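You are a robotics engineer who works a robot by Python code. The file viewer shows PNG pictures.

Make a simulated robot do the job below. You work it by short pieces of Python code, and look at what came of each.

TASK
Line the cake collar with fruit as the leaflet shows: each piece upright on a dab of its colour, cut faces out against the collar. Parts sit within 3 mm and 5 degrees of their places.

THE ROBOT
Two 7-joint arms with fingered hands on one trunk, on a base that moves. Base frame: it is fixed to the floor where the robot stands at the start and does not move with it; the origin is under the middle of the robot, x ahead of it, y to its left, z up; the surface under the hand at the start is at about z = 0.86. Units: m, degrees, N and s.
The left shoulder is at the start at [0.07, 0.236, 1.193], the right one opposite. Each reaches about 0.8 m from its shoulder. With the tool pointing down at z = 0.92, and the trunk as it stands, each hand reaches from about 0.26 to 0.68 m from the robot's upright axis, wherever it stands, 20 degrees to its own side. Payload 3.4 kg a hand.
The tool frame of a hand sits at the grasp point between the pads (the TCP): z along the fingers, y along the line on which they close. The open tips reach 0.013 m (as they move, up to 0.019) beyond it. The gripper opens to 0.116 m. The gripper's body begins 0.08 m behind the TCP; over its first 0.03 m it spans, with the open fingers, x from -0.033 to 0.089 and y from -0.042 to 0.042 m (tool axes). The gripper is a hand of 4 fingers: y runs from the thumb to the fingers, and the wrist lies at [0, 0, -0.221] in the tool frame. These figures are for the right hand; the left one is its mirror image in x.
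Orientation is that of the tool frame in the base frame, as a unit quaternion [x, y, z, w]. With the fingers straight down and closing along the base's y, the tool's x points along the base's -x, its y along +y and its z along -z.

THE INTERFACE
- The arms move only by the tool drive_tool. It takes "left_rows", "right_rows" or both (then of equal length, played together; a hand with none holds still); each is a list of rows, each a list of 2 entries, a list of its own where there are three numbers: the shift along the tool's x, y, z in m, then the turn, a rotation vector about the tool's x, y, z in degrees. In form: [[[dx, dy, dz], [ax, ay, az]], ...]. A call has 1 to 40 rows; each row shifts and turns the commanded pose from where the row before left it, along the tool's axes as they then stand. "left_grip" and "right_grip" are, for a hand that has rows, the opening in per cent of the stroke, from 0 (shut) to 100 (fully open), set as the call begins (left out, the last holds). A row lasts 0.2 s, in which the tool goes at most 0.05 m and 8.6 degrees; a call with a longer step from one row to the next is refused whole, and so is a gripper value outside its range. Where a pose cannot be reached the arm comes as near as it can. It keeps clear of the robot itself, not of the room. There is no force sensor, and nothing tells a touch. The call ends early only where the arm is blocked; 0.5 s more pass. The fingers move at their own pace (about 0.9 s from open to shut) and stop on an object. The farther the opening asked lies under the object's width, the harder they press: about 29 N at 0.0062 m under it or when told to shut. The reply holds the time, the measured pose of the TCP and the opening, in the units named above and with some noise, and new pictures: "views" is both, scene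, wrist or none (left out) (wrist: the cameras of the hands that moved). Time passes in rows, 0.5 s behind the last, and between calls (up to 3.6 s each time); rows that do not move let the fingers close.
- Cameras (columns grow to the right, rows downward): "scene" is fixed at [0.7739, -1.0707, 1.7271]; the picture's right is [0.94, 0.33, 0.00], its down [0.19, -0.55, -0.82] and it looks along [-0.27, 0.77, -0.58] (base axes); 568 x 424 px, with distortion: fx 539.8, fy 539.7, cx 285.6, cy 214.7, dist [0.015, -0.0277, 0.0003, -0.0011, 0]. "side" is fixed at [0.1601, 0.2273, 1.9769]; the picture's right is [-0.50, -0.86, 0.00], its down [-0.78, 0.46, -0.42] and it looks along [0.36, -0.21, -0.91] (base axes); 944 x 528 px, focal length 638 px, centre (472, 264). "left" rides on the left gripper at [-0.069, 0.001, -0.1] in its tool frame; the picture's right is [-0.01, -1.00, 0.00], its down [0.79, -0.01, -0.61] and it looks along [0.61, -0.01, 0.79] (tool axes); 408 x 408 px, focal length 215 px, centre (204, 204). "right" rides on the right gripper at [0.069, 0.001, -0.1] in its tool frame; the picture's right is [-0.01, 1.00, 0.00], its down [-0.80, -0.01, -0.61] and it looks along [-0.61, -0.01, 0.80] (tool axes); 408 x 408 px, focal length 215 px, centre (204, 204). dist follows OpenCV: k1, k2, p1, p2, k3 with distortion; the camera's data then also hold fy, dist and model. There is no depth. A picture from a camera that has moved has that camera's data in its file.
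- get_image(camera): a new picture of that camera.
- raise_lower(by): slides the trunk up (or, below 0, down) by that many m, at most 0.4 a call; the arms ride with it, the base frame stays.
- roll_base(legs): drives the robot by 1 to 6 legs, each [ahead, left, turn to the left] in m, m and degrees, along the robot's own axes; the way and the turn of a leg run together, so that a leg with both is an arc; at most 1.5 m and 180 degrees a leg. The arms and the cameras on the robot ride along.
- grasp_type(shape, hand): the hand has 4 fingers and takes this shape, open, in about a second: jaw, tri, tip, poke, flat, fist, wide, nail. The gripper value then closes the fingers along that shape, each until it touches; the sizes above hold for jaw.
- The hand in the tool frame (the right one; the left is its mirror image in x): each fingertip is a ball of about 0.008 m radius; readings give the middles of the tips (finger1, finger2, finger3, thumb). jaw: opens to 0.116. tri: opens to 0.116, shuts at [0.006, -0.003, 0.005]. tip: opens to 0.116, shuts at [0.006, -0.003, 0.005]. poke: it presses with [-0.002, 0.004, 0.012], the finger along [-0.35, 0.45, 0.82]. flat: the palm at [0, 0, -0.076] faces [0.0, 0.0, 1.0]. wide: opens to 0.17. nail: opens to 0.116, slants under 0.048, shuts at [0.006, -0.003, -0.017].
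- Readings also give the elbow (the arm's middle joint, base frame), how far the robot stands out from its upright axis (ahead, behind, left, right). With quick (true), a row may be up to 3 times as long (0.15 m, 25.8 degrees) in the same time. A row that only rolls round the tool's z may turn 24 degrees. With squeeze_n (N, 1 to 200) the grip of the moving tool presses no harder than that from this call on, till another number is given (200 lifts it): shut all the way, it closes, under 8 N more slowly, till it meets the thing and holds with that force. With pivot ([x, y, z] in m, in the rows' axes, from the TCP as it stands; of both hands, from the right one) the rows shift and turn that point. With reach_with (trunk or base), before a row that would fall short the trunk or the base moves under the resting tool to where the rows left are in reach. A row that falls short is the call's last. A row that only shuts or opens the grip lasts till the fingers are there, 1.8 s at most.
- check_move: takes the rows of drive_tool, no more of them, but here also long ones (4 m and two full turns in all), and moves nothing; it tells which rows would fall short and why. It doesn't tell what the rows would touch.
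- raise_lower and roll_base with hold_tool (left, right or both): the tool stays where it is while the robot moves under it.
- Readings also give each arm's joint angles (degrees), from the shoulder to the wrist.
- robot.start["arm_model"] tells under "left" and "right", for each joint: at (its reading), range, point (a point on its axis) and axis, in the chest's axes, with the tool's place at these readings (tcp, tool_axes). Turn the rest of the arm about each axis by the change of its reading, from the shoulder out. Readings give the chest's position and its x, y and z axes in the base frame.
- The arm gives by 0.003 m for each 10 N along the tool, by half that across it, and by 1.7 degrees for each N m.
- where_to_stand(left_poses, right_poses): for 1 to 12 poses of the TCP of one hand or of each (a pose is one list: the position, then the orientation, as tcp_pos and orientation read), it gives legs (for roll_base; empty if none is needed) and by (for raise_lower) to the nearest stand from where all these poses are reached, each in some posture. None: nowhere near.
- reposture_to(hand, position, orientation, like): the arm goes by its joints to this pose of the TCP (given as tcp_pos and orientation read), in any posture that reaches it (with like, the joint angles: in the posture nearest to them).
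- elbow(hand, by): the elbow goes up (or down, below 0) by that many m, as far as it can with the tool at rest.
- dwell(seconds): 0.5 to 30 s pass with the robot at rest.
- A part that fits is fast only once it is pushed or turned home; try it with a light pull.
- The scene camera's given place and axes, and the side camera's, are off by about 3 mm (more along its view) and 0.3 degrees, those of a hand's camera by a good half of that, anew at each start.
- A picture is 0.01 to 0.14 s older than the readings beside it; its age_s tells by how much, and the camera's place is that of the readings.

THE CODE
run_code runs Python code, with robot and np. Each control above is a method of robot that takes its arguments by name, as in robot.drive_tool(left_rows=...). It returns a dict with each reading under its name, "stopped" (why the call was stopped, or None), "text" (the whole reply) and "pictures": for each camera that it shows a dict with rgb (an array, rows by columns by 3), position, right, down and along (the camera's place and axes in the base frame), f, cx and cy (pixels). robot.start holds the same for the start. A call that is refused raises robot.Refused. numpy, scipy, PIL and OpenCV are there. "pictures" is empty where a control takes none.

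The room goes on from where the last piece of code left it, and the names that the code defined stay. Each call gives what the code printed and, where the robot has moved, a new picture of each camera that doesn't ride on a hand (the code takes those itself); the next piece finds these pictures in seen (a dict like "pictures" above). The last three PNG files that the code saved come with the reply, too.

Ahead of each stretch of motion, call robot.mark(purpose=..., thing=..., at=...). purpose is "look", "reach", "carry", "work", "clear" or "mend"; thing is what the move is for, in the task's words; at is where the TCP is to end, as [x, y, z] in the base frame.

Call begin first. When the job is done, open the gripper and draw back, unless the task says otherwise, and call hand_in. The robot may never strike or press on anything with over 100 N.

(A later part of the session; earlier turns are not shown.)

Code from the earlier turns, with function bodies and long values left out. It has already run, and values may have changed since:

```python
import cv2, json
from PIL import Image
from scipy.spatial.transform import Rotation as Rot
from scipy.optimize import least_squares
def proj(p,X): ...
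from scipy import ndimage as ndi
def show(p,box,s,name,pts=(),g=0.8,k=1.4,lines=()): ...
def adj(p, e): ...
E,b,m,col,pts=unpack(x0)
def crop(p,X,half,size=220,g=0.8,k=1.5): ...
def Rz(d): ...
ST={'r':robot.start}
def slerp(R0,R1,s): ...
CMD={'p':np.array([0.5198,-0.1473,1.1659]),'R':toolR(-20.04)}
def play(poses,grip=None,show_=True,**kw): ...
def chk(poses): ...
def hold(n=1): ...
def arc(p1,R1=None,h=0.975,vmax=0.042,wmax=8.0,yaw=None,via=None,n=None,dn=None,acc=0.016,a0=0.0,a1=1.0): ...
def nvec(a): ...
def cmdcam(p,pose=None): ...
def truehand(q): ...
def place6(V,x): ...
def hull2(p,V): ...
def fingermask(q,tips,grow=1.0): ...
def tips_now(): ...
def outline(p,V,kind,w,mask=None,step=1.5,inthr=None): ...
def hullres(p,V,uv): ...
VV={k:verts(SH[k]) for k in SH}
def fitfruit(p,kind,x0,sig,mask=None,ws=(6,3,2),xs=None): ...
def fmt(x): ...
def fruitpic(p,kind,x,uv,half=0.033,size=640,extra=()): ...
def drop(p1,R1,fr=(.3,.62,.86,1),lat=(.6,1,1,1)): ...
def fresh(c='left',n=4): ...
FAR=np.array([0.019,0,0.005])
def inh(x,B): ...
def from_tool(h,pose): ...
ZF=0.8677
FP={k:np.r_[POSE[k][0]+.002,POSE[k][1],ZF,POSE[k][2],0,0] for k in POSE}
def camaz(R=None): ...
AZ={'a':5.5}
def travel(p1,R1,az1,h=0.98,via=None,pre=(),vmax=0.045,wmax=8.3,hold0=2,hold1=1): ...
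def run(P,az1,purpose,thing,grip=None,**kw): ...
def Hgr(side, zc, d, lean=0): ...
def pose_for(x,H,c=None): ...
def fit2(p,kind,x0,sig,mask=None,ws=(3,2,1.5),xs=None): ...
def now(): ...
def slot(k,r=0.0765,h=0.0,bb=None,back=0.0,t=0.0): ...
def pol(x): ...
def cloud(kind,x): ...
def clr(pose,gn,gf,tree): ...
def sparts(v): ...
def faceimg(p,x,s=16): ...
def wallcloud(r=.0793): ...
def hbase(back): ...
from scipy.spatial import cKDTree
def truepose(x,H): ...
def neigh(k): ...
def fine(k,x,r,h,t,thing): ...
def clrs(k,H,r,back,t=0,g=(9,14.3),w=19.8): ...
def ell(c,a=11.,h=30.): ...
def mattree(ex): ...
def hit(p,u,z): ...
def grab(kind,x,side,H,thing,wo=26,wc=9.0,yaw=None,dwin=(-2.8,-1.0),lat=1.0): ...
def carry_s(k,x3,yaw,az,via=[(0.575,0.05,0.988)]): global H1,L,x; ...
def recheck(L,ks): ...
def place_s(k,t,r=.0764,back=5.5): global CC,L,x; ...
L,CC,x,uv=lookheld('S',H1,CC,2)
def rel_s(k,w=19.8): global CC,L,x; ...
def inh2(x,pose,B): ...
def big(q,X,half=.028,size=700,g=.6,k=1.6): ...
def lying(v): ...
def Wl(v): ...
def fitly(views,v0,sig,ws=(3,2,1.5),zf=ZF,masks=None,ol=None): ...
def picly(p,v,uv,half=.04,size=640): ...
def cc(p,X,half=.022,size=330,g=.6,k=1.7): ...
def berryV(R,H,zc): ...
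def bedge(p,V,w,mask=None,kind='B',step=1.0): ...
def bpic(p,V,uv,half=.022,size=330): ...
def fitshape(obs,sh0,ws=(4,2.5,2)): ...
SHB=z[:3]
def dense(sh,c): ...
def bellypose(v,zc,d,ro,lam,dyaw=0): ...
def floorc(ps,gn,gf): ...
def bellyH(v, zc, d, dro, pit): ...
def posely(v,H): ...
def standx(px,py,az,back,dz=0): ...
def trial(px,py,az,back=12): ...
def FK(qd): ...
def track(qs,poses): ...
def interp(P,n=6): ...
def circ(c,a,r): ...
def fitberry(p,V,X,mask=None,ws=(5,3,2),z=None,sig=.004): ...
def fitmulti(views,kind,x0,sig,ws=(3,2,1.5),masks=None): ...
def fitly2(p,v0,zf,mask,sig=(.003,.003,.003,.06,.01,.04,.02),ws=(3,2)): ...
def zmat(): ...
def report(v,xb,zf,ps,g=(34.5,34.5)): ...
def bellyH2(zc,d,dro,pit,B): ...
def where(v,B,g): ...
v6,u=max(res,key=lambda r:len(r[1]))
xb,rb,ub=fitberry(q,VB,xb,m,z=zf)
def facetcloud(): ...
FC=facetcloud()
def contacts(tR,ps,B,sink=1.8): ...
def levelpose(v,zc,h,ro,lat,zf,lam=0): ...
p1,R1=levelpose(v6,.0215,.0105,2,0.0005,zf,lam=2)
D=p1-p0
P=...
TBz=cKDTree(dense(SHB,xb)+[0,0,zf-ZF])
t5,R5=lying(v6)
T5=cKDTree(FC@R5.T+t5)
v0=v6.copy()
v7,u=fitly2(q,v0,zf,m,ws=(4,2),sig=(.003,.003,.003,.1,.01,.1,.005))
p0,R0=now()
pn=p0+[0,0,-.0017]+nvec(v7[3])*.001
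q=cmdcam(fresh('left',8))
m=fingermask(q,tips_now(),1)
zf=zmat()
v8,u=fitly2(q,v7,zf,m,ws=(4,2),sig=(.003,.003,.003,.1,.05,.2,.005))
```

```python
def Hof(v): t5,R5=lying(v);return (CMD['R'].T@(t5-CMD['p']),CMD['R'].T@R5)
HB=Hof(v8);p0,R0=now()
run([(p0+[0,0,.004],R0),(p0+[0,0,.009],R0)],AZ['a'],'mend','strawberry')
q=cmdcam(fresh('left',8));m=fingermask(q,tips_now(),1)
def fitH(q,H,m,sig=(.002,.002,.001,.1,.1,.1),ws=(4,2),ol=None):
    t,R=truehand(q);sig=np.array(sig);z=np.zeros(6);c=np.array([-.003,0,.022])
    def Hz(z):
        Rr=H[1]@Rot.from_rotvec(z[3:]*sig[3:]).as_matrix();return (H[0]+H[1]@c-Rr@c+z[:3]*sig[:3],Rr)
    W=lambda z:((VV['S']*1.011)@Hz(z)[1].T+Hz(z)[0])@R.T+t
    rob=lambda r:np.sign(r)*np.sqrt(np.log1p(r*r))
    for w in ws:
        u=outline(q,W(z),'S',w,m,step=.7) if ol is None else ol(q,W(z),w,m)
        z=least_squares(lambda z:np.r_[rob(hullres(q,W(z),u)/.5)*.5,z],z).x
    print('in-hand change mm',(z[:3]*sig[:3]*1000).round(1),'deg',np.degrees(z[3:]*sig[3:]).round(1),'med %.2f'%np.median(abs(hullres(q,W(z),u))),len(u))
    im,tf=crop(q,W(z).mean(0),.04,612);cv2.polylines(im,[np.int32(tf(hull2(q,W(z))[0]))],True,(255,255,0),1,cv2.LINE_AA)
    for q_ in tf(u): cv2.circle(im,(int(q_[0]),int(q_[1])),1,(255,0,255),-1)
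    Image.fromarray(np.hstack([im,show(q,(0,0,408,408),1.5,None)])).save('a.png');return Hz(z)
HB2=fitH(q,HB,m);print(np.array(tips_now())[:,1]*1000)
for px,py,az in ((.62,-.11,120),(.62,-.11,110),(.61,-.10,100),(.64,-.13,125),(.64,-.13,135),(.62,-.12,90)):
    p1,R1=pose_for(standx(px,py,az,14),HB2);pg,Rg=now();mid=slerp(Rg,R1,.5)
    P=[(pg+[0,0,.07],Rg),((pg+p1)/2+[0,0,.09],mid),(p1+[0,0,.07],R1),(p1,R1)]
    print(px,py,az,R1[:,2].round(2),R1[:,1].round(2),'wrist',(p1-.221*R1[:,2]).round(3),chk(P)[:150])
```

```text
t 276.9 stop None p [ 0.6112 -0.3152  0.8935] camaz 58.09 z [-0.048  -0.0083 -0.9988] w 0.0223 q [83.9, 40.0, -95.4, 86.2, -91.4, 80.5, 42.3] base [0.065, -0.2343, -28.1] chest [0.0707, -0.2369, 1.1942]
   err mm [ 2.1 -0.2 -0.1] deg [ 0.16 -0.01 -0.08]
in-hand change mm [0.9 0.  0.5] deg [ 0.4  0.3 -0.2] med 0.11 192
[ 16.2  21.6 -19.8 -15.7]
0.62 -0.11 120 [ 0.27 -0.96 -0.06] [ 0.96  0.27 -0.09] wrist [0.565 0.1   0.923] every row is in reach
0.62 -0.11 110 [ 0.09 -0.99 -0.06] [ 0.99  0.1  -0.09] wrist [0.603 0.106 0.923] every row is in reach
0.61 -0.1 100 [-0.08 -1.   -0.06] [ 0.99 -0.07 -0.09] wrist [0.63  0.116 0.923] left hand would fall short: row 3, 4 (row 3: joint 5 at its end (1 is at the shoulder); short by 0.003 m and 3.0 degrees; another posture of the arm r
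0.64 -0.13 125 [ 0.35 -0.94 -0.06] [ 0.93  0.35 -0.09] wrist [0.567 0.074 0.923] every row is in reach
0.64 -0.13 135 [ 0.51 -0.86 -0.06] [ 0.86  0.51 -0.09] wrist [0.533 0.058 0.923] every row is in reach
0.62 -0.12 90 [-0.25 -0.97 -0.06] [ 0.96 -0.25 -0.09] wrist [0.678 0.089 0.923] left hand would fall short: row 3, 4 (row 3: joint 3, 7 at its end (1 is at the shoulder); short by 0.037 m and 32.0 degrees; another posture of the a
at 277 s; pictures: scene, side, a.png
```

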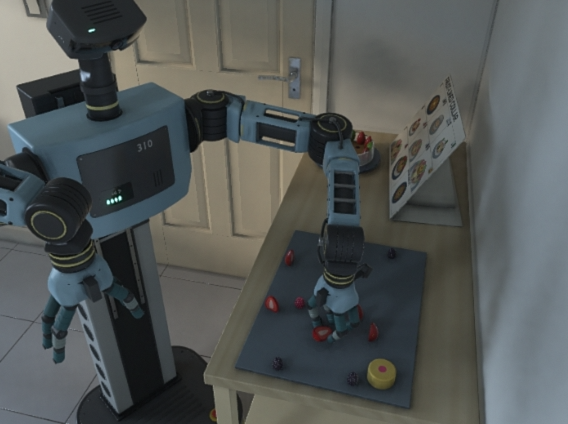

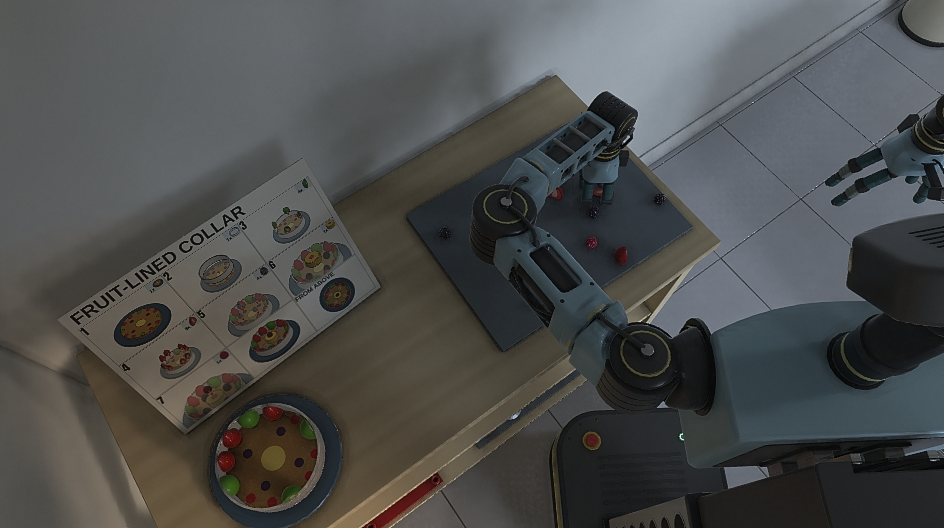

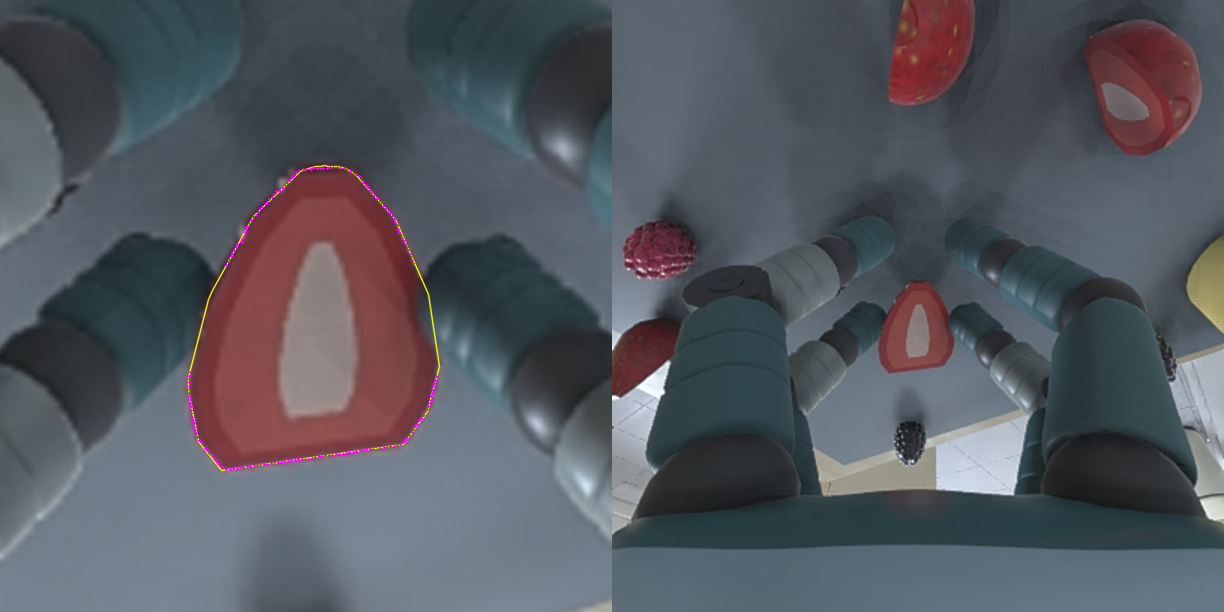

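```python
XS=(.62,-.125,128)
p1,R1=pose_for(standx(*XS,13.5,dz=.011),HB2)
azf=np.degrees(np.arctan2(R1[1,2],R1[0,2]));print(azf)
P=travel(p1,R1,azf,h=.975,hold0=2,hold1=2,vmax=.035);print(len(P),chk(P))
low=[min((ps[0]+ps[1]@np.array(c))[2] for c in ([.033,0,-.08],[.033,0,-.11],[.045,0,-.221],[.032,.06,-.036],[.032,-.06,-.036],[.04,0,.01],[-.089,0,-.1])) for ps in P];print(np.round(low,3))
print(np.round([ps[0] for ps in P],3).tolist())
```

```text
-66.59216937464616
24 left hand would fall short: row 15, 16, 17, 18, 19, 20, 21, 22, 23 (row 15: joint 4, 5 at its end (1 is at the shoulder); short by 0.008 m and 5.0 degrees; another posture of the arm reaches the last pose; with reach_with the robot looks for a place from which the rows are in reach)
[0.887 0.894 0.904 0.914 0.924 0.933 0.939 0.942 0.943 0.943 0.942 0.94  0.939 0.937 0.936 0.934 0.931 0.928 0.923 0.914 0.902 0.891 0.884 0.882]
[[0.609, -0.315, 0.896], [0.609, -0.315, 0.903], [0.609, -0.315, 0.914], [0.609, -0.315, 0.927], [0.609, -0.314, 0.941], [0.61, -0.308, 0.953], [0.61, -0.298, 0.961], [0.611, -0.286, 0.967], [0.612, -0.273, 0.971], [0.614, -0.26, 0.973], [0.615, -0.246, 0.975], [0.616, -0.233, 0.975], [0.617, -0.219, 0.975], [0.618, -0.206, 0.975], [0.619, -0.192, 0.975], [0.62, -0.179, 0.974], [0.621, -0.166, 0.972], [0.622, -0.153, 0.969], [0.623, -0.14, 0.964], [0.624, -0.13, 0.955], [0.624, -0.127, 0.942], [0.624, -0.127, 0.931], [0.624, -0.127, 0.924], [0.624, -0.127, 0.922]]
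at 277 s; pictures: scene, side
```

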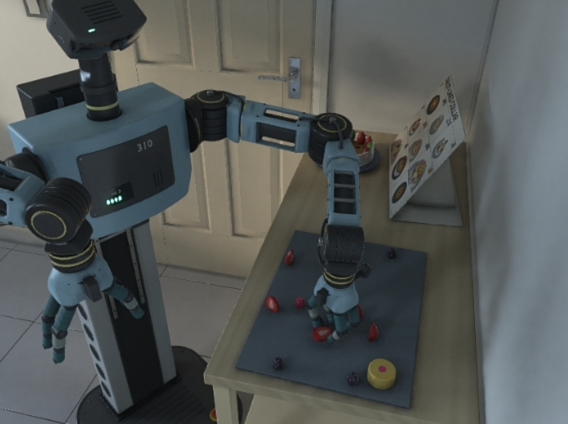

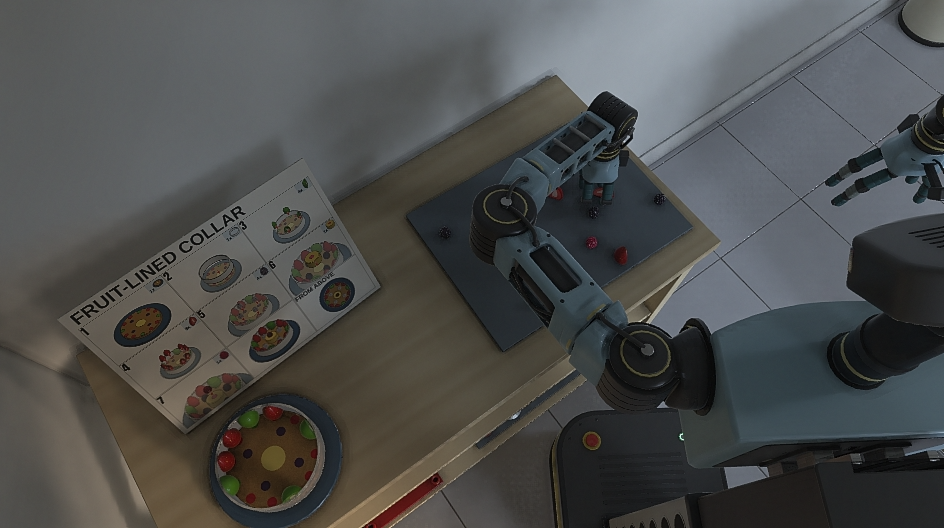

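```python
def ease(u): return u*u*(3-2*u)
def path2(p1,R1,yaw,N,h,ya=(.05,.7),pa=(.3,.92),mode='split'):
    Pp=arc(p1,R1,h=h,n=N);R0=CMD['R'];Rv=Rz(yaw)@R0;rest=Rot.from_matrix(R1@Rv.T).as_rotvec();out=[]
    for i,(p,_) in enumerate(Pp):
        t=(i+1)/N;f=lambda a:(lambda u:.5*u+.5*ease(u))(np.clip((t-a[0])/(a[1]-a[0]),0,1))
        if mode=='slerp': R=slerp(R0,R1,f((ya[0],pa[1])))
        else: R=Rz(yaw*(f(ya)-1))@Rot.from_rotvec(rest*f(pa)).as_matrix()@Rv
        out.append((p,R))
    return out
def maxstep(P):
    Q=[now()]+P;return max(np.linalg.norm(Q[i+1][0]-Q[i][0]) for i in range(len(P))),max(np.degrees(Rot.from_matrix(Q[i][1].T@Q[i+1][1]).magnitude()) for i in range(len(P)))
opts={}
for XS in ((.62,-.125,128),(.645,-.13,120),(.66,-.14,122)):
    p1,R1=pose_for(standx(*XS,13.5,dz=.011),HB2);azf=np.degrees(np.arctan2(R1[1,2],R1[0,2]));pe=pose_for(standx(*XS,13.5,dz=-.002),HB2)
    for mode,ya,pa in (('slerp',(.08,.7),(.3,.92)),('split',(.08,.65),(.35,.92)),('split',(.08,.55),(.5,.94))):
        for N in range(20,41):
            P=path2(p1,R1,azf-AZ['a'],N,.975,ya,pa,mode)
            if maxstep(P)[1]<8.4: break
        opts[XS,mode,ya]=P;print(XS,mode,ya,N,chk(P+[pe] if N<40 else P)[:140])
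```

```text
(0.62, -0.125, 128) slerp (0.08, 0.7) 25 every row is in reach
(0.62, -0.125, 128) split (0.08, 0.65) 35 left hand would fall short: row 29, 30, 31, 32, 33, 35, 36 (row 29: joint 3, 7 at its end (1 is at the shoulder); short by 0.003 m and 1.0 d
(0.62, -0.125, 128) split (0.08, 0.55) 40 left hand would fall short: row 35, 36, 37, 38 (row 35: joint 3, 7 at its end (1 is at the shoulder); short by 0.006 m and 4.0 degrees; anot
(0.645, -0.13, 120) slerp (0.08, 0.7) 26 every row is in reach
(0.645, -0.13, 120) split (0.08, 0.65) 37 left hand would fall short: row 30, 31, 32, 33, 34, 35, 38 (row 30: joint 3, 7 at its end (1 is at the shoulder); short by 0.007 m and 4.0 d
(0.645, -0.13, 120) split (0.08, 0.55) 40 left hand would fall short: row 34, 35, 36, 37, 38, 39, 40 (row 34: joint 3, 7 at its end (1 is at the shoulder); short by 0.009 m and 5.0 d
(0.66, -0.14, 122) slerp (0.08, 0.7) 26 every row is in reach
(0.66, -0.14, 122) split (0.08, 0.65) 37 left hand would fall short: row 29, 30, 31, 32, 33, 34, 36, 38 (row 29: joint 3, 7 at its end (1 is at the shoulder); short by 0.005 m and 3
(0.66, -0.14, 122) split (0.08, 0.55) 40 left hand would fall short: row 33, 34, 35, 36, 37, 38, 39, 40 (row 33: joint 7 at its end (1 is at the shoulder); short by 0.006 m and 5.0
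at 277 s; pictures: scene, side
```

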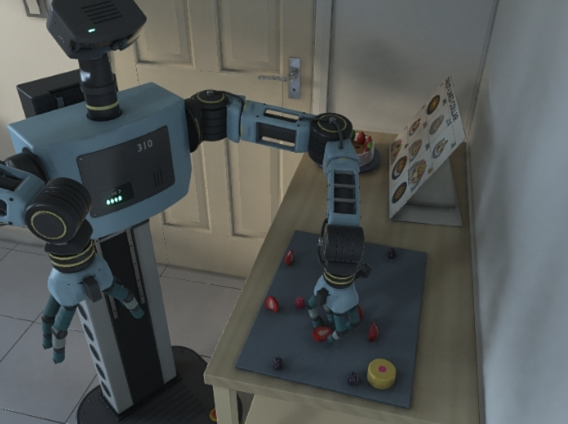

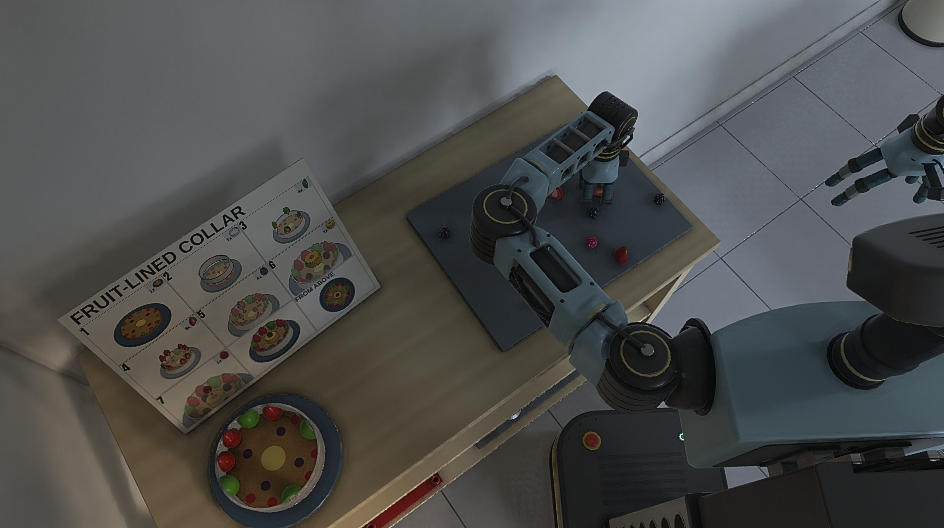

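```python
XS=(.62,-.125,128);P=opts[XS,'slerp',(.08,.7)]
CORN=[[.033,0,-.08],[.033,0,-.11],[.032,.06,-.036],[.032,-.06,-.036],[-.032,.06,-.036],[-.032,-.06,-.036],[.041,.016,.01],[.041,-.016,.01],[-.089,0,-.1],[-.027,0,.013]]
low=[min(min((ps[0]+ps[1]@np.array(c))[2] for c in CORN),(ps[0]-.221*ps[1][:,2])[2]-.043) for ps in P];print(np.round(low,3))
print(np.round([ps[0]-.221*ps[1][:,2] for ps in P[::3]],3).tolist())
if min(low[5:-4])>.915:
    run(P,-66.6,'mend','strawberry')
    q=cmdcam(fresh('left',8));m=fingermask(q,tips_now(),1);HB3=fitH(q,HB2,m);print(np.array(tips_now())[:,1]*1000,zmat())
```

```text
[0.882 0.888 0.9   0.913 0.925 0.934 0.94  0.943 0.944 0.943 0.941 0.939 0.936 0.934 0.932 0.93  0.928 0.926 0.923 0.918 0.91  0.898 0.888 0.882 0.88 ]
[[0.62, -0.313, 1.116], [0.596, -0.309, 1.146], [0.549, -0.28, 1.171], [0.502, -0.213, 1.157], [0.474, -0.131, 1.115], [0.474, -0.047, 1.063], [0.498, 0.027, 1.013], [0.528, 0.071, 0.958], [0.537, 0.075, 0.933]]
at 277 s; pictures: none, as the robot has not moved
```

```python
run(P,-66.6,'mend','strawberry')
q=cmdcam(fresh('left',8));m=fingermask(q,tips_now(),1);HB3=fitH(q,HB2,m);print(np.array(tips_now())[:,1]*1000,zmat(),ST['r']['left_elbow'])
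print(fmt(from_tool(HB3,now())))
```

```text
t 283.3 stop None p [ 0.6253 -0.1284  0.9223] camaz -7.07 z [ 0.3955 -0.9171 -0.0504] w 0.0175 q [97.1, 92.9, -147.8, 100.0, -136.0, -51.6, -64.2] base [0.065, -0.2343, -28.1] chest [0.0699, -0.2365, 1.193]
   err mm [ 1.  -1.1  0.1] deg [ 0.29 -0.15 -0.09]
in-hand change mm [0. 0. 0.] deg [0. 0. 0.] med nan 0
[ 17.6  16.6 -17.1 -17.1] 0.8682131388957623 [0.3739, 0.1784, 1.1708]
[ 620.  -125.   881.6] yaw 128.0 tilt [10.6  8.3]
at 283 s; pictures: scene, side, a.png
```

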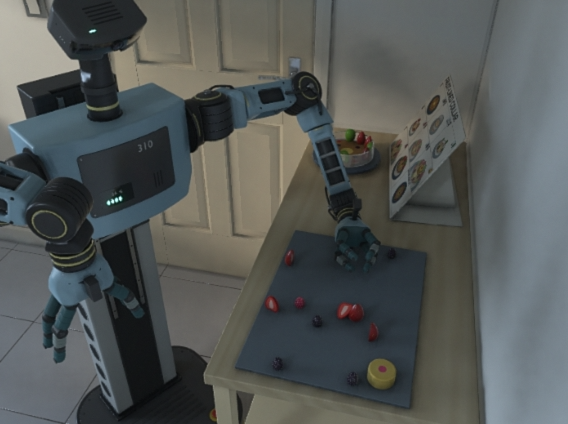

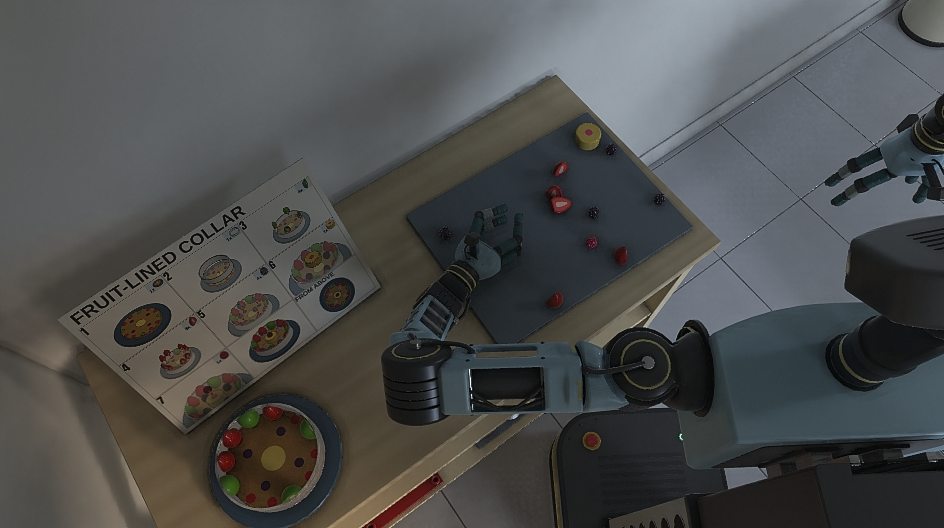

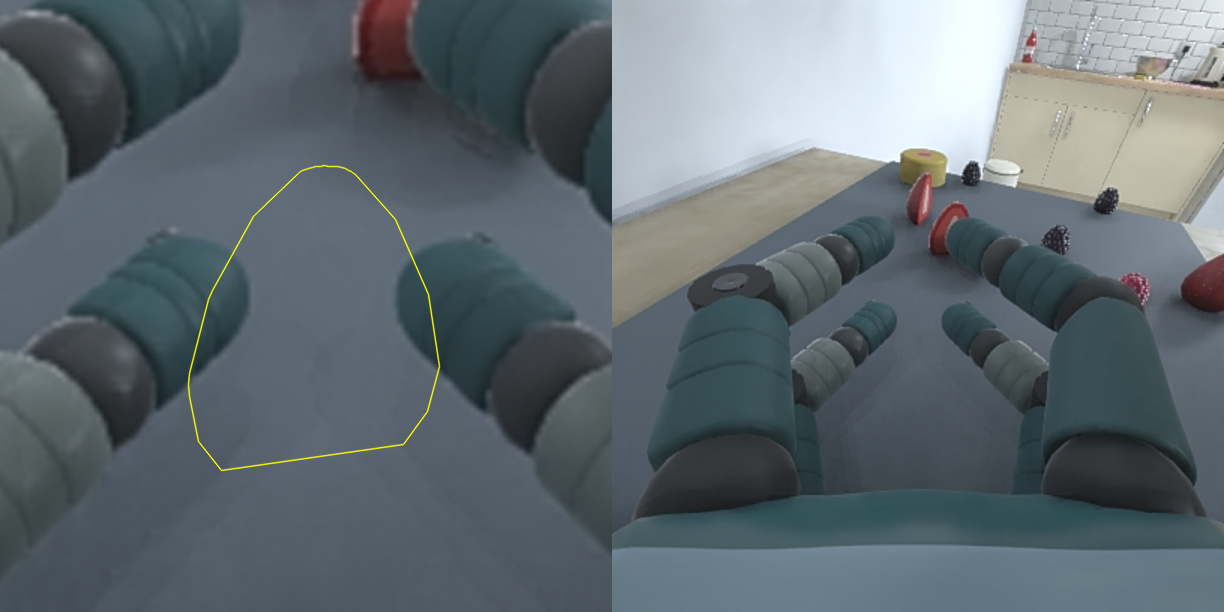

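```python
SD=adj(fresh('side',16),E['side']);SC=adj(fresh('scene',16),E['scene']);qH=q
X=np.array([.632,-.25,.885])
Image.fromarray(np.hstack([crop(SD,X,.05,520,.7,1.6)[0],crop(SC,X,.05,520,.7,1.6)[0],crop(qH,X,.05,520,.7,1.6)[0]])).save('a.png')
```

```text
at 283 s; pictures: a.png
```

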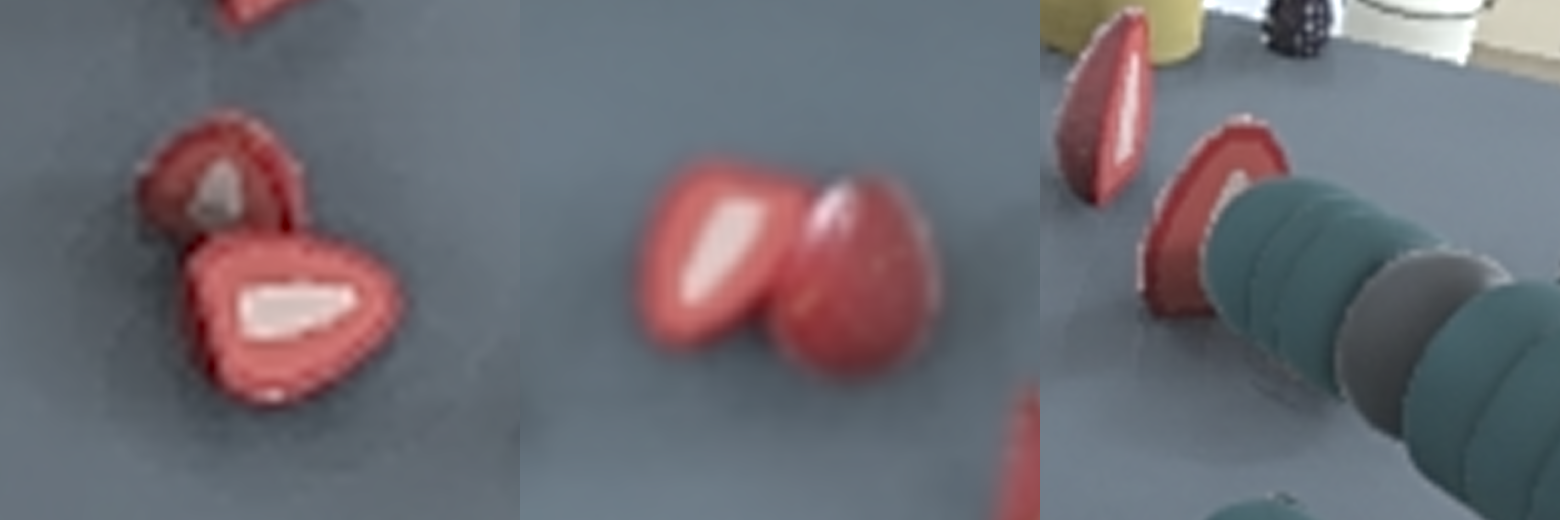

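```python
def hullmask(p,W,grow=3):
    M=np.zeros((p['f32'].shape[0]*2,p['f32'].shape[1]*2),np.uint8);cv2.fillConvexPoly(M,np.int32(hull2(p,W)[0]*2),1);return ndi.binary_dilation(M,iterations=grow)
x4=FP['S4'].copy();x4[:3]=[.644,-.2508,.8704];x4[3]=np.radians(130)
ms=[hullmask(p,place6(VV['S'],x4),1) for p in (SD,SC)]
for ro in (-15,15):
    v,rms,U,sd=fitly([SD,SC],[.616,-.247,.8853,np.radians(248),np.radians(-13),np.radians(ro)],[.01,.01,.002,.3,.1,.3],ws=(4,3,2,1.5),zf=.8703,masks=ms)
    print((v[:3]*1000).round(1),np.degrees(v[3:]).round(1),'rms %.2f'%rms,[len(u) for u in U],np.degrees(sd[3:]).round(1))
ms5=[hullmask(p,Wl(v),1) for p in (SD,SC)]
x4,rms4,U4=fitmulti([SD,SC],'S',x4,[.004,.004,.0003,.2,.001,.001],masks=ms5);print(fmt(x4),rms4)
ims=[]
for p,u in zip((SD,SC),U):
    im=picly(p,v,u,half=.05);_,tf=crop(p,v[:3],.05,640);cv2.polylines(im,[np.int32(tf(hull2(p,place6(VV['S'],x4))[0]))],True,(0,255,0),1,cv2.LINE_AA);ims.append(im)
Image.fromarray(np.hstack(ims)).save('a.png');v9=v.copy()
t5,R5=lying(v9);print('gap',cKDTree(cloud('S',x4)).query(FC@R5.T+t5)[0].min()*1000)
```

```text
[ 618.6 -250.   885.6] [260.5 -16.4  25.3] rms 0.26 [65, 54] [1.1 1.2 2.2]
[ 618.6 -250.   885.6] [260.6 -16.5  25.4] rms 0.26 [65, 53] [1.1 1.2 2.2]
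[ 645.2 -249.7  870.6] yaw 126.9 tilt [0. 0.] 0.20010968157915038
gap 1.5609684550680594
at 283 s; pictures: a.png
```

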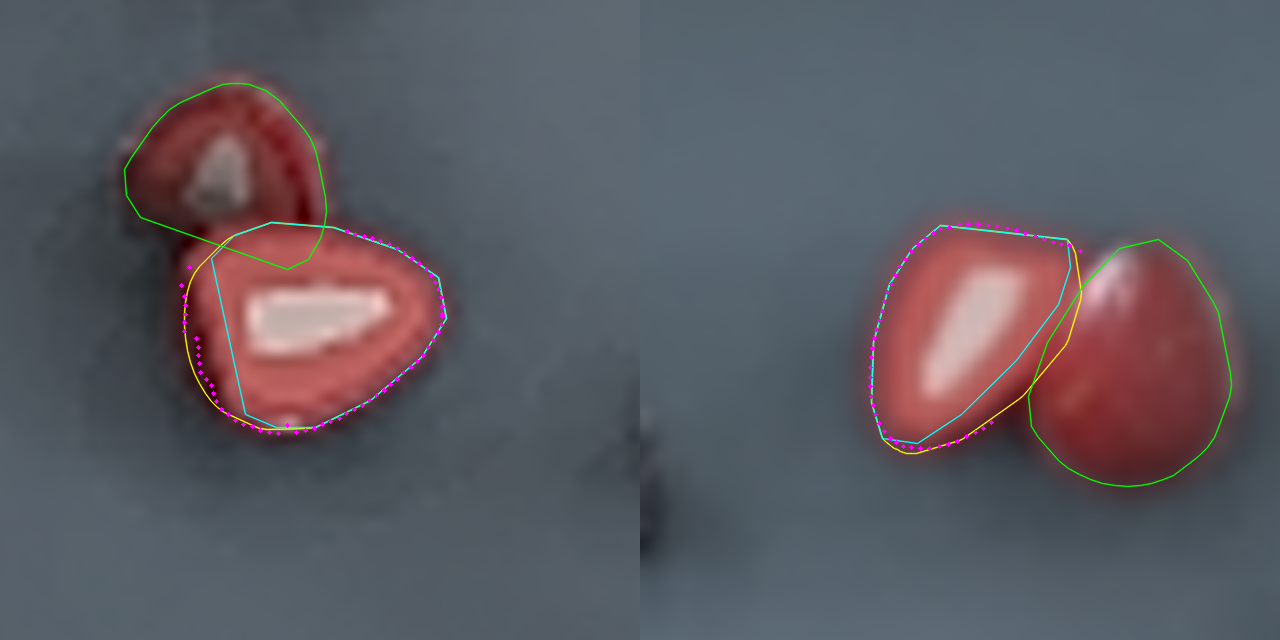

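```python
def edgepts(p,A_,B_,w=4,n=60,pick='max'):
    a,b_=proj(p,np.array(A_))[0],proj(p,np.array(B_))[0];t=(b_-a)/np.linalg.norm(b_-a);nn=np.array([-t[1],t[0]]);s=np.arange(-w,w,.1)
    u=a+(b_-a)*np.linspace(0,1,n)[:,None];xx=u[:,0,None]+nn[0]*s;yy=u[:,1,None]+nn[1]*s
    return np.stack([ndi.map_coordinates(p['f32'][...,j],[yy-.5,xx-.5],order=3) for j in range(3)],-1)
ims=[crop(SC,np.array([.425,-.46,.866]),.05,600,.7,1.6)[0],crop(SD,np.array([.425,-.46,.866]),.05,600,.7,1.6)[0]]
ims2=[crop(SC,np.array([.76,-.44,.868]),.04,600,.7,1.6)[0],crop(SD,np.array([.44,0,.868]),.04,600,.7,1.6)[0]]
Image.fromarray(np.vstack([np.hstack(ims),np.hstack(ims2)])).save('a.png')
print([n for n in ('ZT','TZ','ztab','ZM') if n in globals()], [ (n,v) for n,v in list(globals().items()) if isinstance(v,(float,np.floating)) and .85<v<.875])
```

```text
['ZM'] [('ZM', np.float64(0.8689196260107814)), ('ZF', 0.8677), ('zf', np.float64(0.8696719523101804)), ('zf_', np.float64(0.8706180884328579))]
at 283 s; pictures: a.png
```

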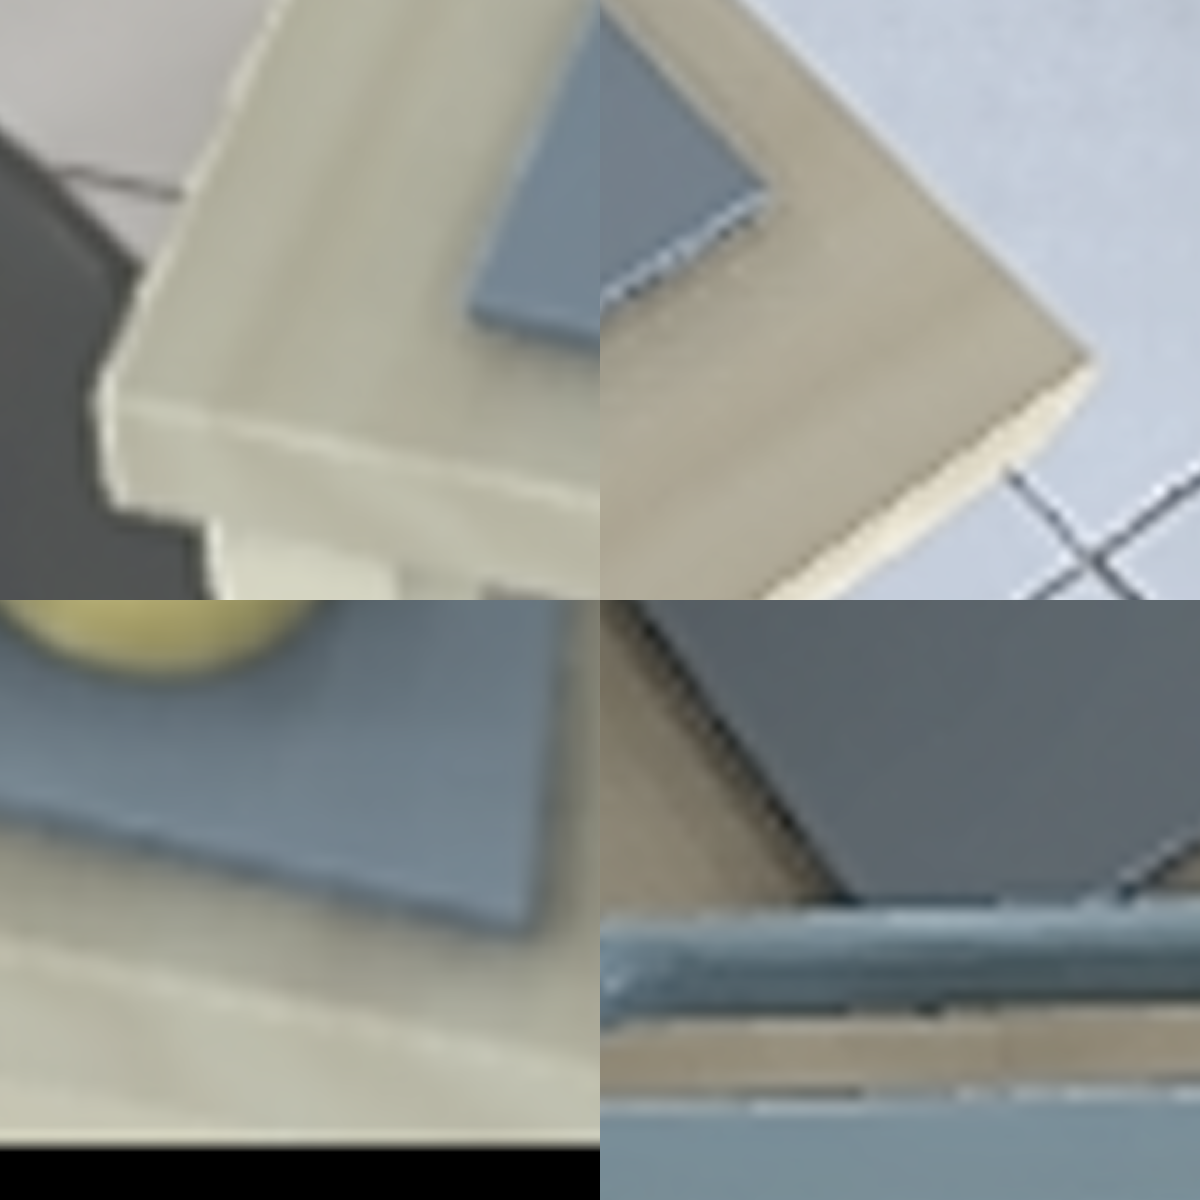

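```python
def inv(p,X,half,size,uv):
    u=proj(p,X)[0];d=(X-p['position'])@p['along'];s=size/(2*half*p['f']/d);return (np.array(uv)-size/2)/s+u
X0=np.array([.425,-.46,.866])
def tri2(ua,ub):
    ua=inv(SC,X0,.05,600,ua);ub=inv(SD,X0,.05,600,ub)
    s=least_squares(lambda X:np.r_[proj(SC,X)[0]-ua,proj(SD,X)[0]-ub],X0,x_scale=.001);return s.x,s.fun
for a,c in (((470,305),(165,187)),((105,398),(490,355))): X,f_=tri2(a,c);print((X*1000).round(1),f_.round(2))
```

```text
[ 452.8 -453.   867.8] [-0.01  0.   -0.01 -0.01]
[ 401.5 -484.5  860.4] [0.39 0.   0.33 0.18]
at 283 s; pictures: none, as the robot has not moved
```

```python
FP['S4']=np.r_[.6462,-.2502,ZF,np.radians(128.5),0,0]
LEFT=['S3','S4','S6','S7']
t5,R5=lying(v9);C5=FC@R5.T+t5-[0,0,.0026]
HS=Hgr(180,.0342,.0022,-4);ps=pose_for(FP['S4'],HS)
print('S5',clr(ps,26,26,cKDTree(C5)),clr(ps,8,16,cKDTree(C5)),'rest',clr(ps,26,26,mattree('S4')),clr(ps,8,16,mattree('S4')))
def jnow(): return np.array(ST['r'][[k for k in ST['r'] if 'left' in k and 'joint' in k][0]],float)
def jpath(p1,R1,q1guess,h,N,a=(.1,.92)):
    qa=jnow();qb=track(q1guess,[(p1,R1)])[0][0];R0=CMD['R'];Ea=R0@FK(qa)[1].T;Eb=R1@FK(qb)[1].T
    Pp=arc(p1,R1,h=h,n=N);out=[]
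    for i,(p,_) in enumerate(Pp):
        u=np.clip(((i+1)/N-a[0])/(a[1]-a[0]),0,1);u=.5*u+.5*ease(u)
        out.append((p,slerp(Ea,Eb,u)@FK(qa+(qb-qa)*u)[1]))
    return out,qb
p1,R1=pose_for(FP['S4']+[0,0,.03,0,0,0],HS)
for N in range(12,41):
    P,qb=jpath(p1,R1,[88,45,-95,90,-92,88,-75],.965,N)
    if maxstep(P)[1]<8.4: break
print(N,qb.round(0),chk(P))
print(np.round([min(min((ps[0]+ps[1]@np.array(c))[2] for c in CORN),(ps[0]-.221*ps[1][:,2])[2]-.043) for ps in P],3))
print([o[0].round(0).tolist() for o in track(jnow(),P)][::3])
# will the onward path to o8 be in reach from there?
p2,R2=pose_for(slot(8,.0765,.001,back=5.5),HS,CC)
print(chk(P[1::2]+[(p1,R1),(np.r_[.55,.05,.988],slerp(R1,R2,.5)),(p2+[0,0,.05],R2),(p2,R2)]))
```

```text
S5 [49.8 37.3 24.   8.2] [45.5 38.  20.   7.4] rest [ 9.4 26.  40.6 46.1] [ 6.4 18.6 40.1 48.3]
15 [ 88.  49. -93.  88. -92.  82. -74.] every row is in reach
[0.882 0.89  0.903 0.915 0.92  0.923 0.925 0.927 0.931 0.934 0.938 0.938 0.933 0.928 0.925]
[[96.0, 94.0, -145.0, 101.0, -137.0, -50.0, -63.0], [88.0, 107.0, -122.0, 119.0, -154.0, -20.0, -49.0], [77.0, 98.0, -97.0, 132.0, -136.0, 25.0, -54.0], [86.0, 74.0, -91.0, 119.0, -112.0, 63.0, -59.0], [88.0, 52.0, -91.0, 92.0, -95.0, 81.0, -71.0]]
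every row is in reach
at 283 s; pictures: scene, side
```

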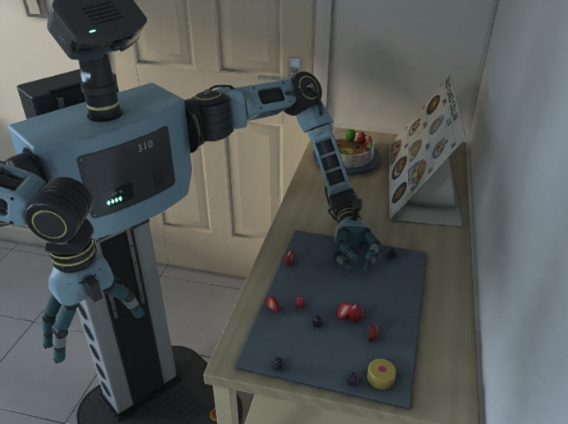

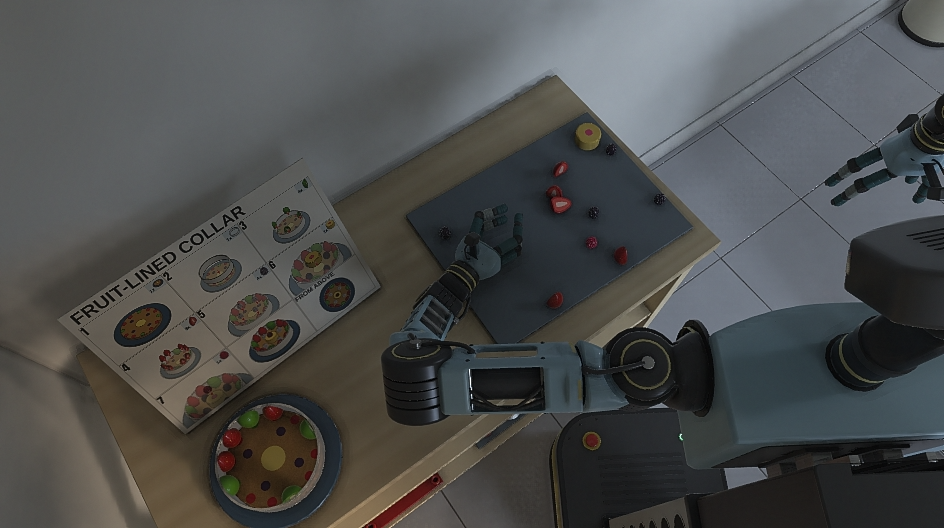

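```python
run(P,camaz(R1),'reach','strawberry',grip=26)
def see_s(x0,ws=(6,3,2),other=None):
    q=cmdcam(fresh('left',8));m=fingermask(q,tips_now(),1)
    if other is not None: m=m|hullmask(q,other(q),4)
    x0=x0.copy();x0[2]=zmat()
    xa,rms,uv,sd=fitfruit(q,'S',x0,(.006,.006,.0001,.08,.001,.001),m,ws=ws)
    xg,rms2,uv2=fit2(q,'S',xa,(.003,.003,.0001,.08,.001,.001),m,ws=(2,1.5))
    xz,rms3,_=fit2(q,'S',xg,(.003,.003,.003,.08,.001,.001),m,ws=(2,1.5))
    print('colour',fmt(xa),'%.2f'%rms,len(uv),'| grad',fmt(xg),'%.2f'%rms2,len(uv2),'| free z',fmt(xz))
    x=(xa+xg)/2
    Image.fromarray(np.hstack([fruitpic(q,'S',x,uv2,size=612),show(q,(0,0,408,408),1.5,None)])).save('a.png')
    return x,q
oth=lambda q:C5+[0,0,zmat()-ZF]
x,q=see_s(FP['S4'],other=oth)
```

```text
t 287.1 stop None p [ 0.66   -0.2677  0.9384] camaz -51.75 z [ 0.0462 -0.0513 -0.9976] w 0.0253 q [87.8, 49.7, -91.9, 89.1, -92.7, 82.4, -74.1] base [0.065, -0.2343, -28.1] chest [0.0703, -0.2377, 1.1886]
   err mm [ 0.8 -1.2  0.2] deg [ 0.2  -0.17 -0.24]
colour [ 645.6 -247.7  868.1] yaw 131.3 tilt [0. 0.] 0.37 58 | grad [ 645.6 -247.8  868.1] yaw 132.1 tilt [0. 0.] 0.46 75 | free z [ 645.9 -248.3  869.5] yaw 131.2 tilt [0. 0.]
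at 287 s; pictures: scene, side, a.png
```

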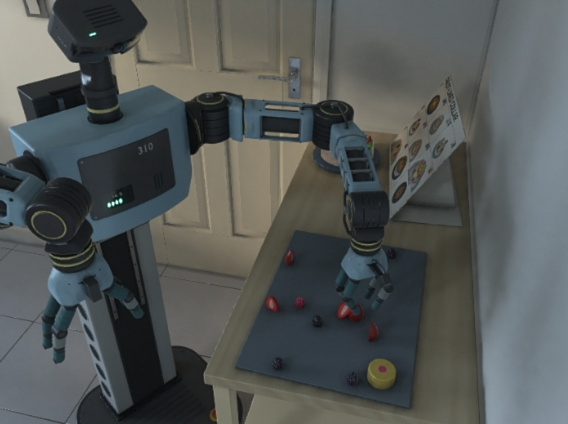

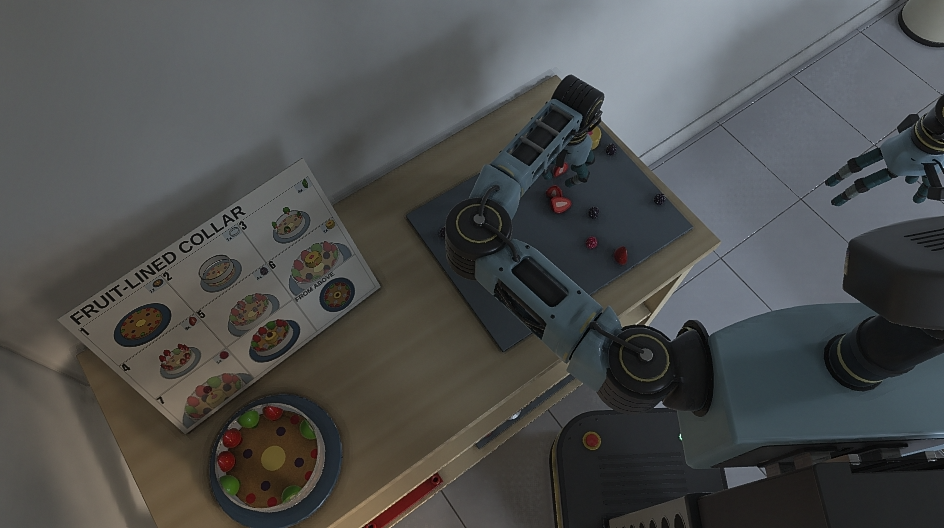

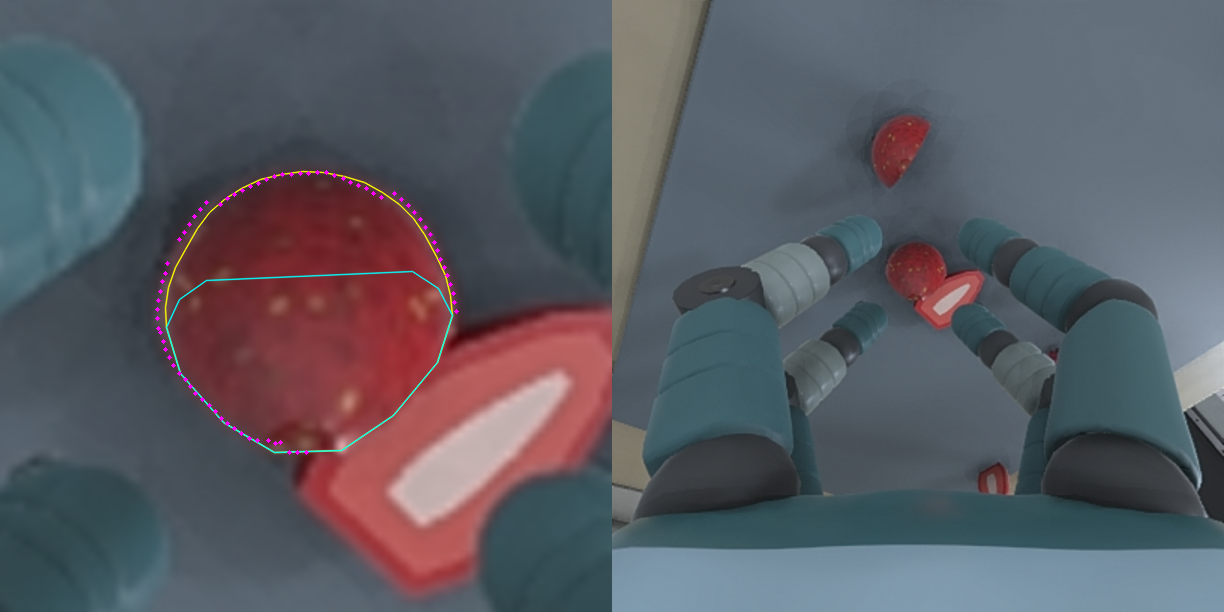

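```python
x3v,rms,U=fitmulti([q],'S',np.r_[FP['S3'][:2],zmat(),FP['S3'][3:]],[.004,.004,.0001,.1,.001,.001],ws=(6,3,2));print('S3',fmt(x3v),rms)
HS=Hgr(180,.0340,.0021,-4)
def down_s(x,yaw,H,other=None,B=FAR):
    x=x.copy();x[3]=np.radians(yaw);p1,R1=pose_for(x,H)
    run(drop(p1,R1),AZ['a']+((camaz(R1)-AZ['a']+180)%360-180),'reach','strawberry')
    x2,q=see_s(x,ws=(4,2),other=other);x2[3]=x[3];print('ball in fruit',inh(x2,B));return x2,q
x2,q=down_s(x,130,HS,oth)
```

```text
S3 [ 685.7 -291.6  868.1] yaw 181.9 tilt [ 0. -0.] 0.34293214607039846
t 288.3 stop None p [ 0.6604 -0.2635  0.9083] camaz -50.21 z [ 0.0451 -0.0498 -0.9977] w 0.0253 q [84.8, 49.8, -93.1, 88.7, -94.6, 79.1, -72.7] base [0.065, -0.2343, -28.1] chest [0.0703, -0.2376, 1.1886]
   err mm [ 1.5  0.1 -0.1] deg [ 0.21 -0.03 -0.2 ]
colour [ 645.8 -248.7  868.4] yaw 131.1 tilt [0. 0.] 0.34 57 | grad [ 646.7 -248.2  868.4] yaw 126.8 tilt [0. 0.] 0.19 76 | free z [ 647.6 -250.2  871.8] yaw 127.2 tilt [0. 0.]
ball in fruit [-1.1  0.  33.7]
at 288 s; pictures: scene, side, a.png
```

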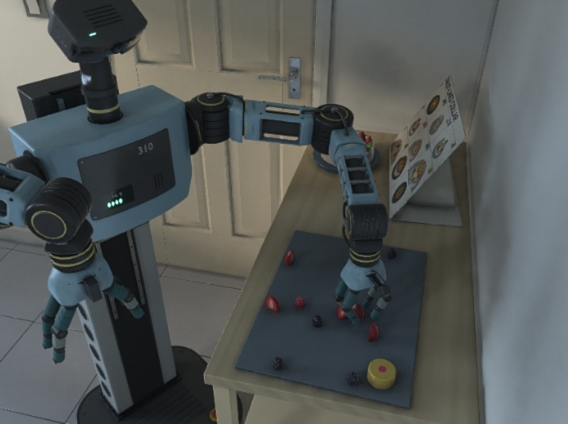

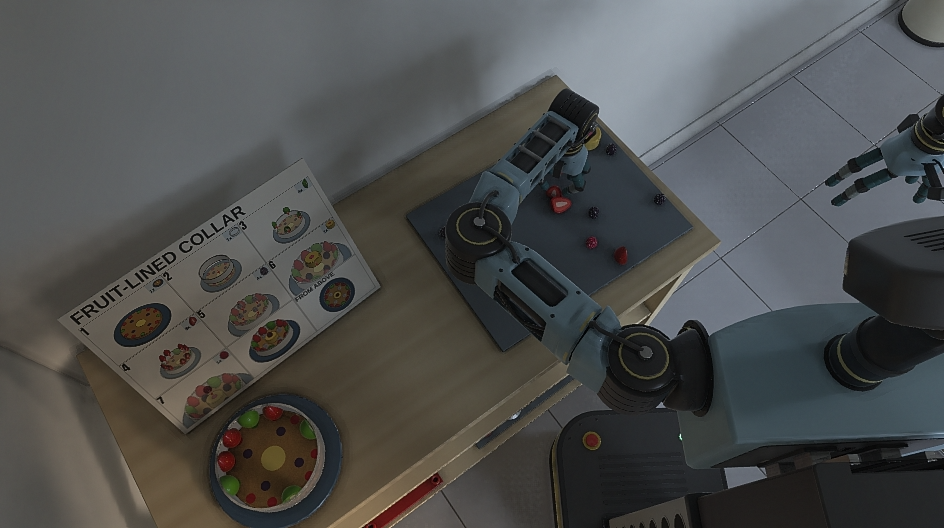

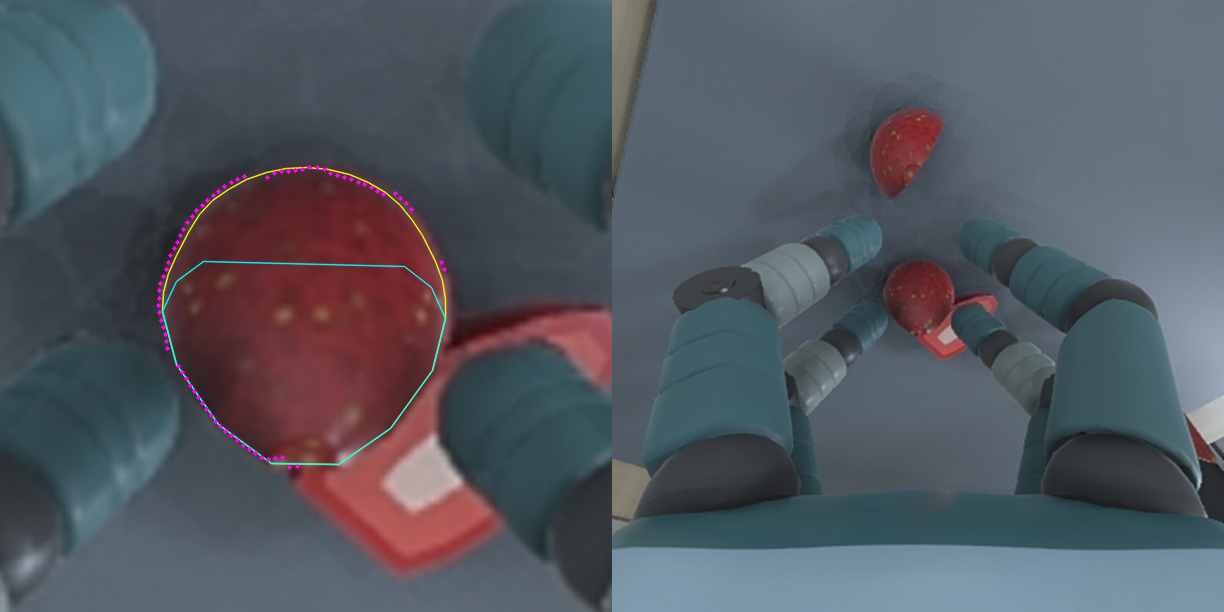

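```python
def trim_s(x2,H,other=None,B=FAR):
    p1,R1=pose_for(x2,H);run([(p1,R1)],AZ['a'],'reach','strawberry',show_=False)
    x,q=see_s(x2,ws=(3,2),other=other);x[3]=x2[3];print('ball in fruit',inh(x,B));return x,q
HS=Hgr(180,.0339,.0023,-4)
x2,q=trim_s(x2,HS,oth);qa=q
v_=inh(x2,FAR)
if -3.0<v_[0]<-1.6 and abs(v_[1])<1.2:
    robot.mark(purpose='reach',thing='strawberry',at=[float(c) for c in CMD['p']]);play(hold(1),grip=8/1.16)
    q=cmdcam(fresh('left',8));print(np.array(tips_now())[:,1]*1000)
    Image.fromarray(np.hstack([fruitpic(qa,'S',x2,[],size=612),fruitpic(q,'S',x2,[],size=612)])).save('b.png')
```

```text
colour [ 646.7 -249.5  868.6] yaw 130.9 tilt [0. 0.] 0.33 55 | grad [ 647.5 -249.3  868.6] yaw 129.2 tilt [0. 0.] 0.28 80 | free z [ 648.4 -251.1  871.9] yaw 128.0 tilt [0. 0.]
ball in fruit [-1.1  0.1 33.7]
at 289 s; pictures: scene, side, a.png
```

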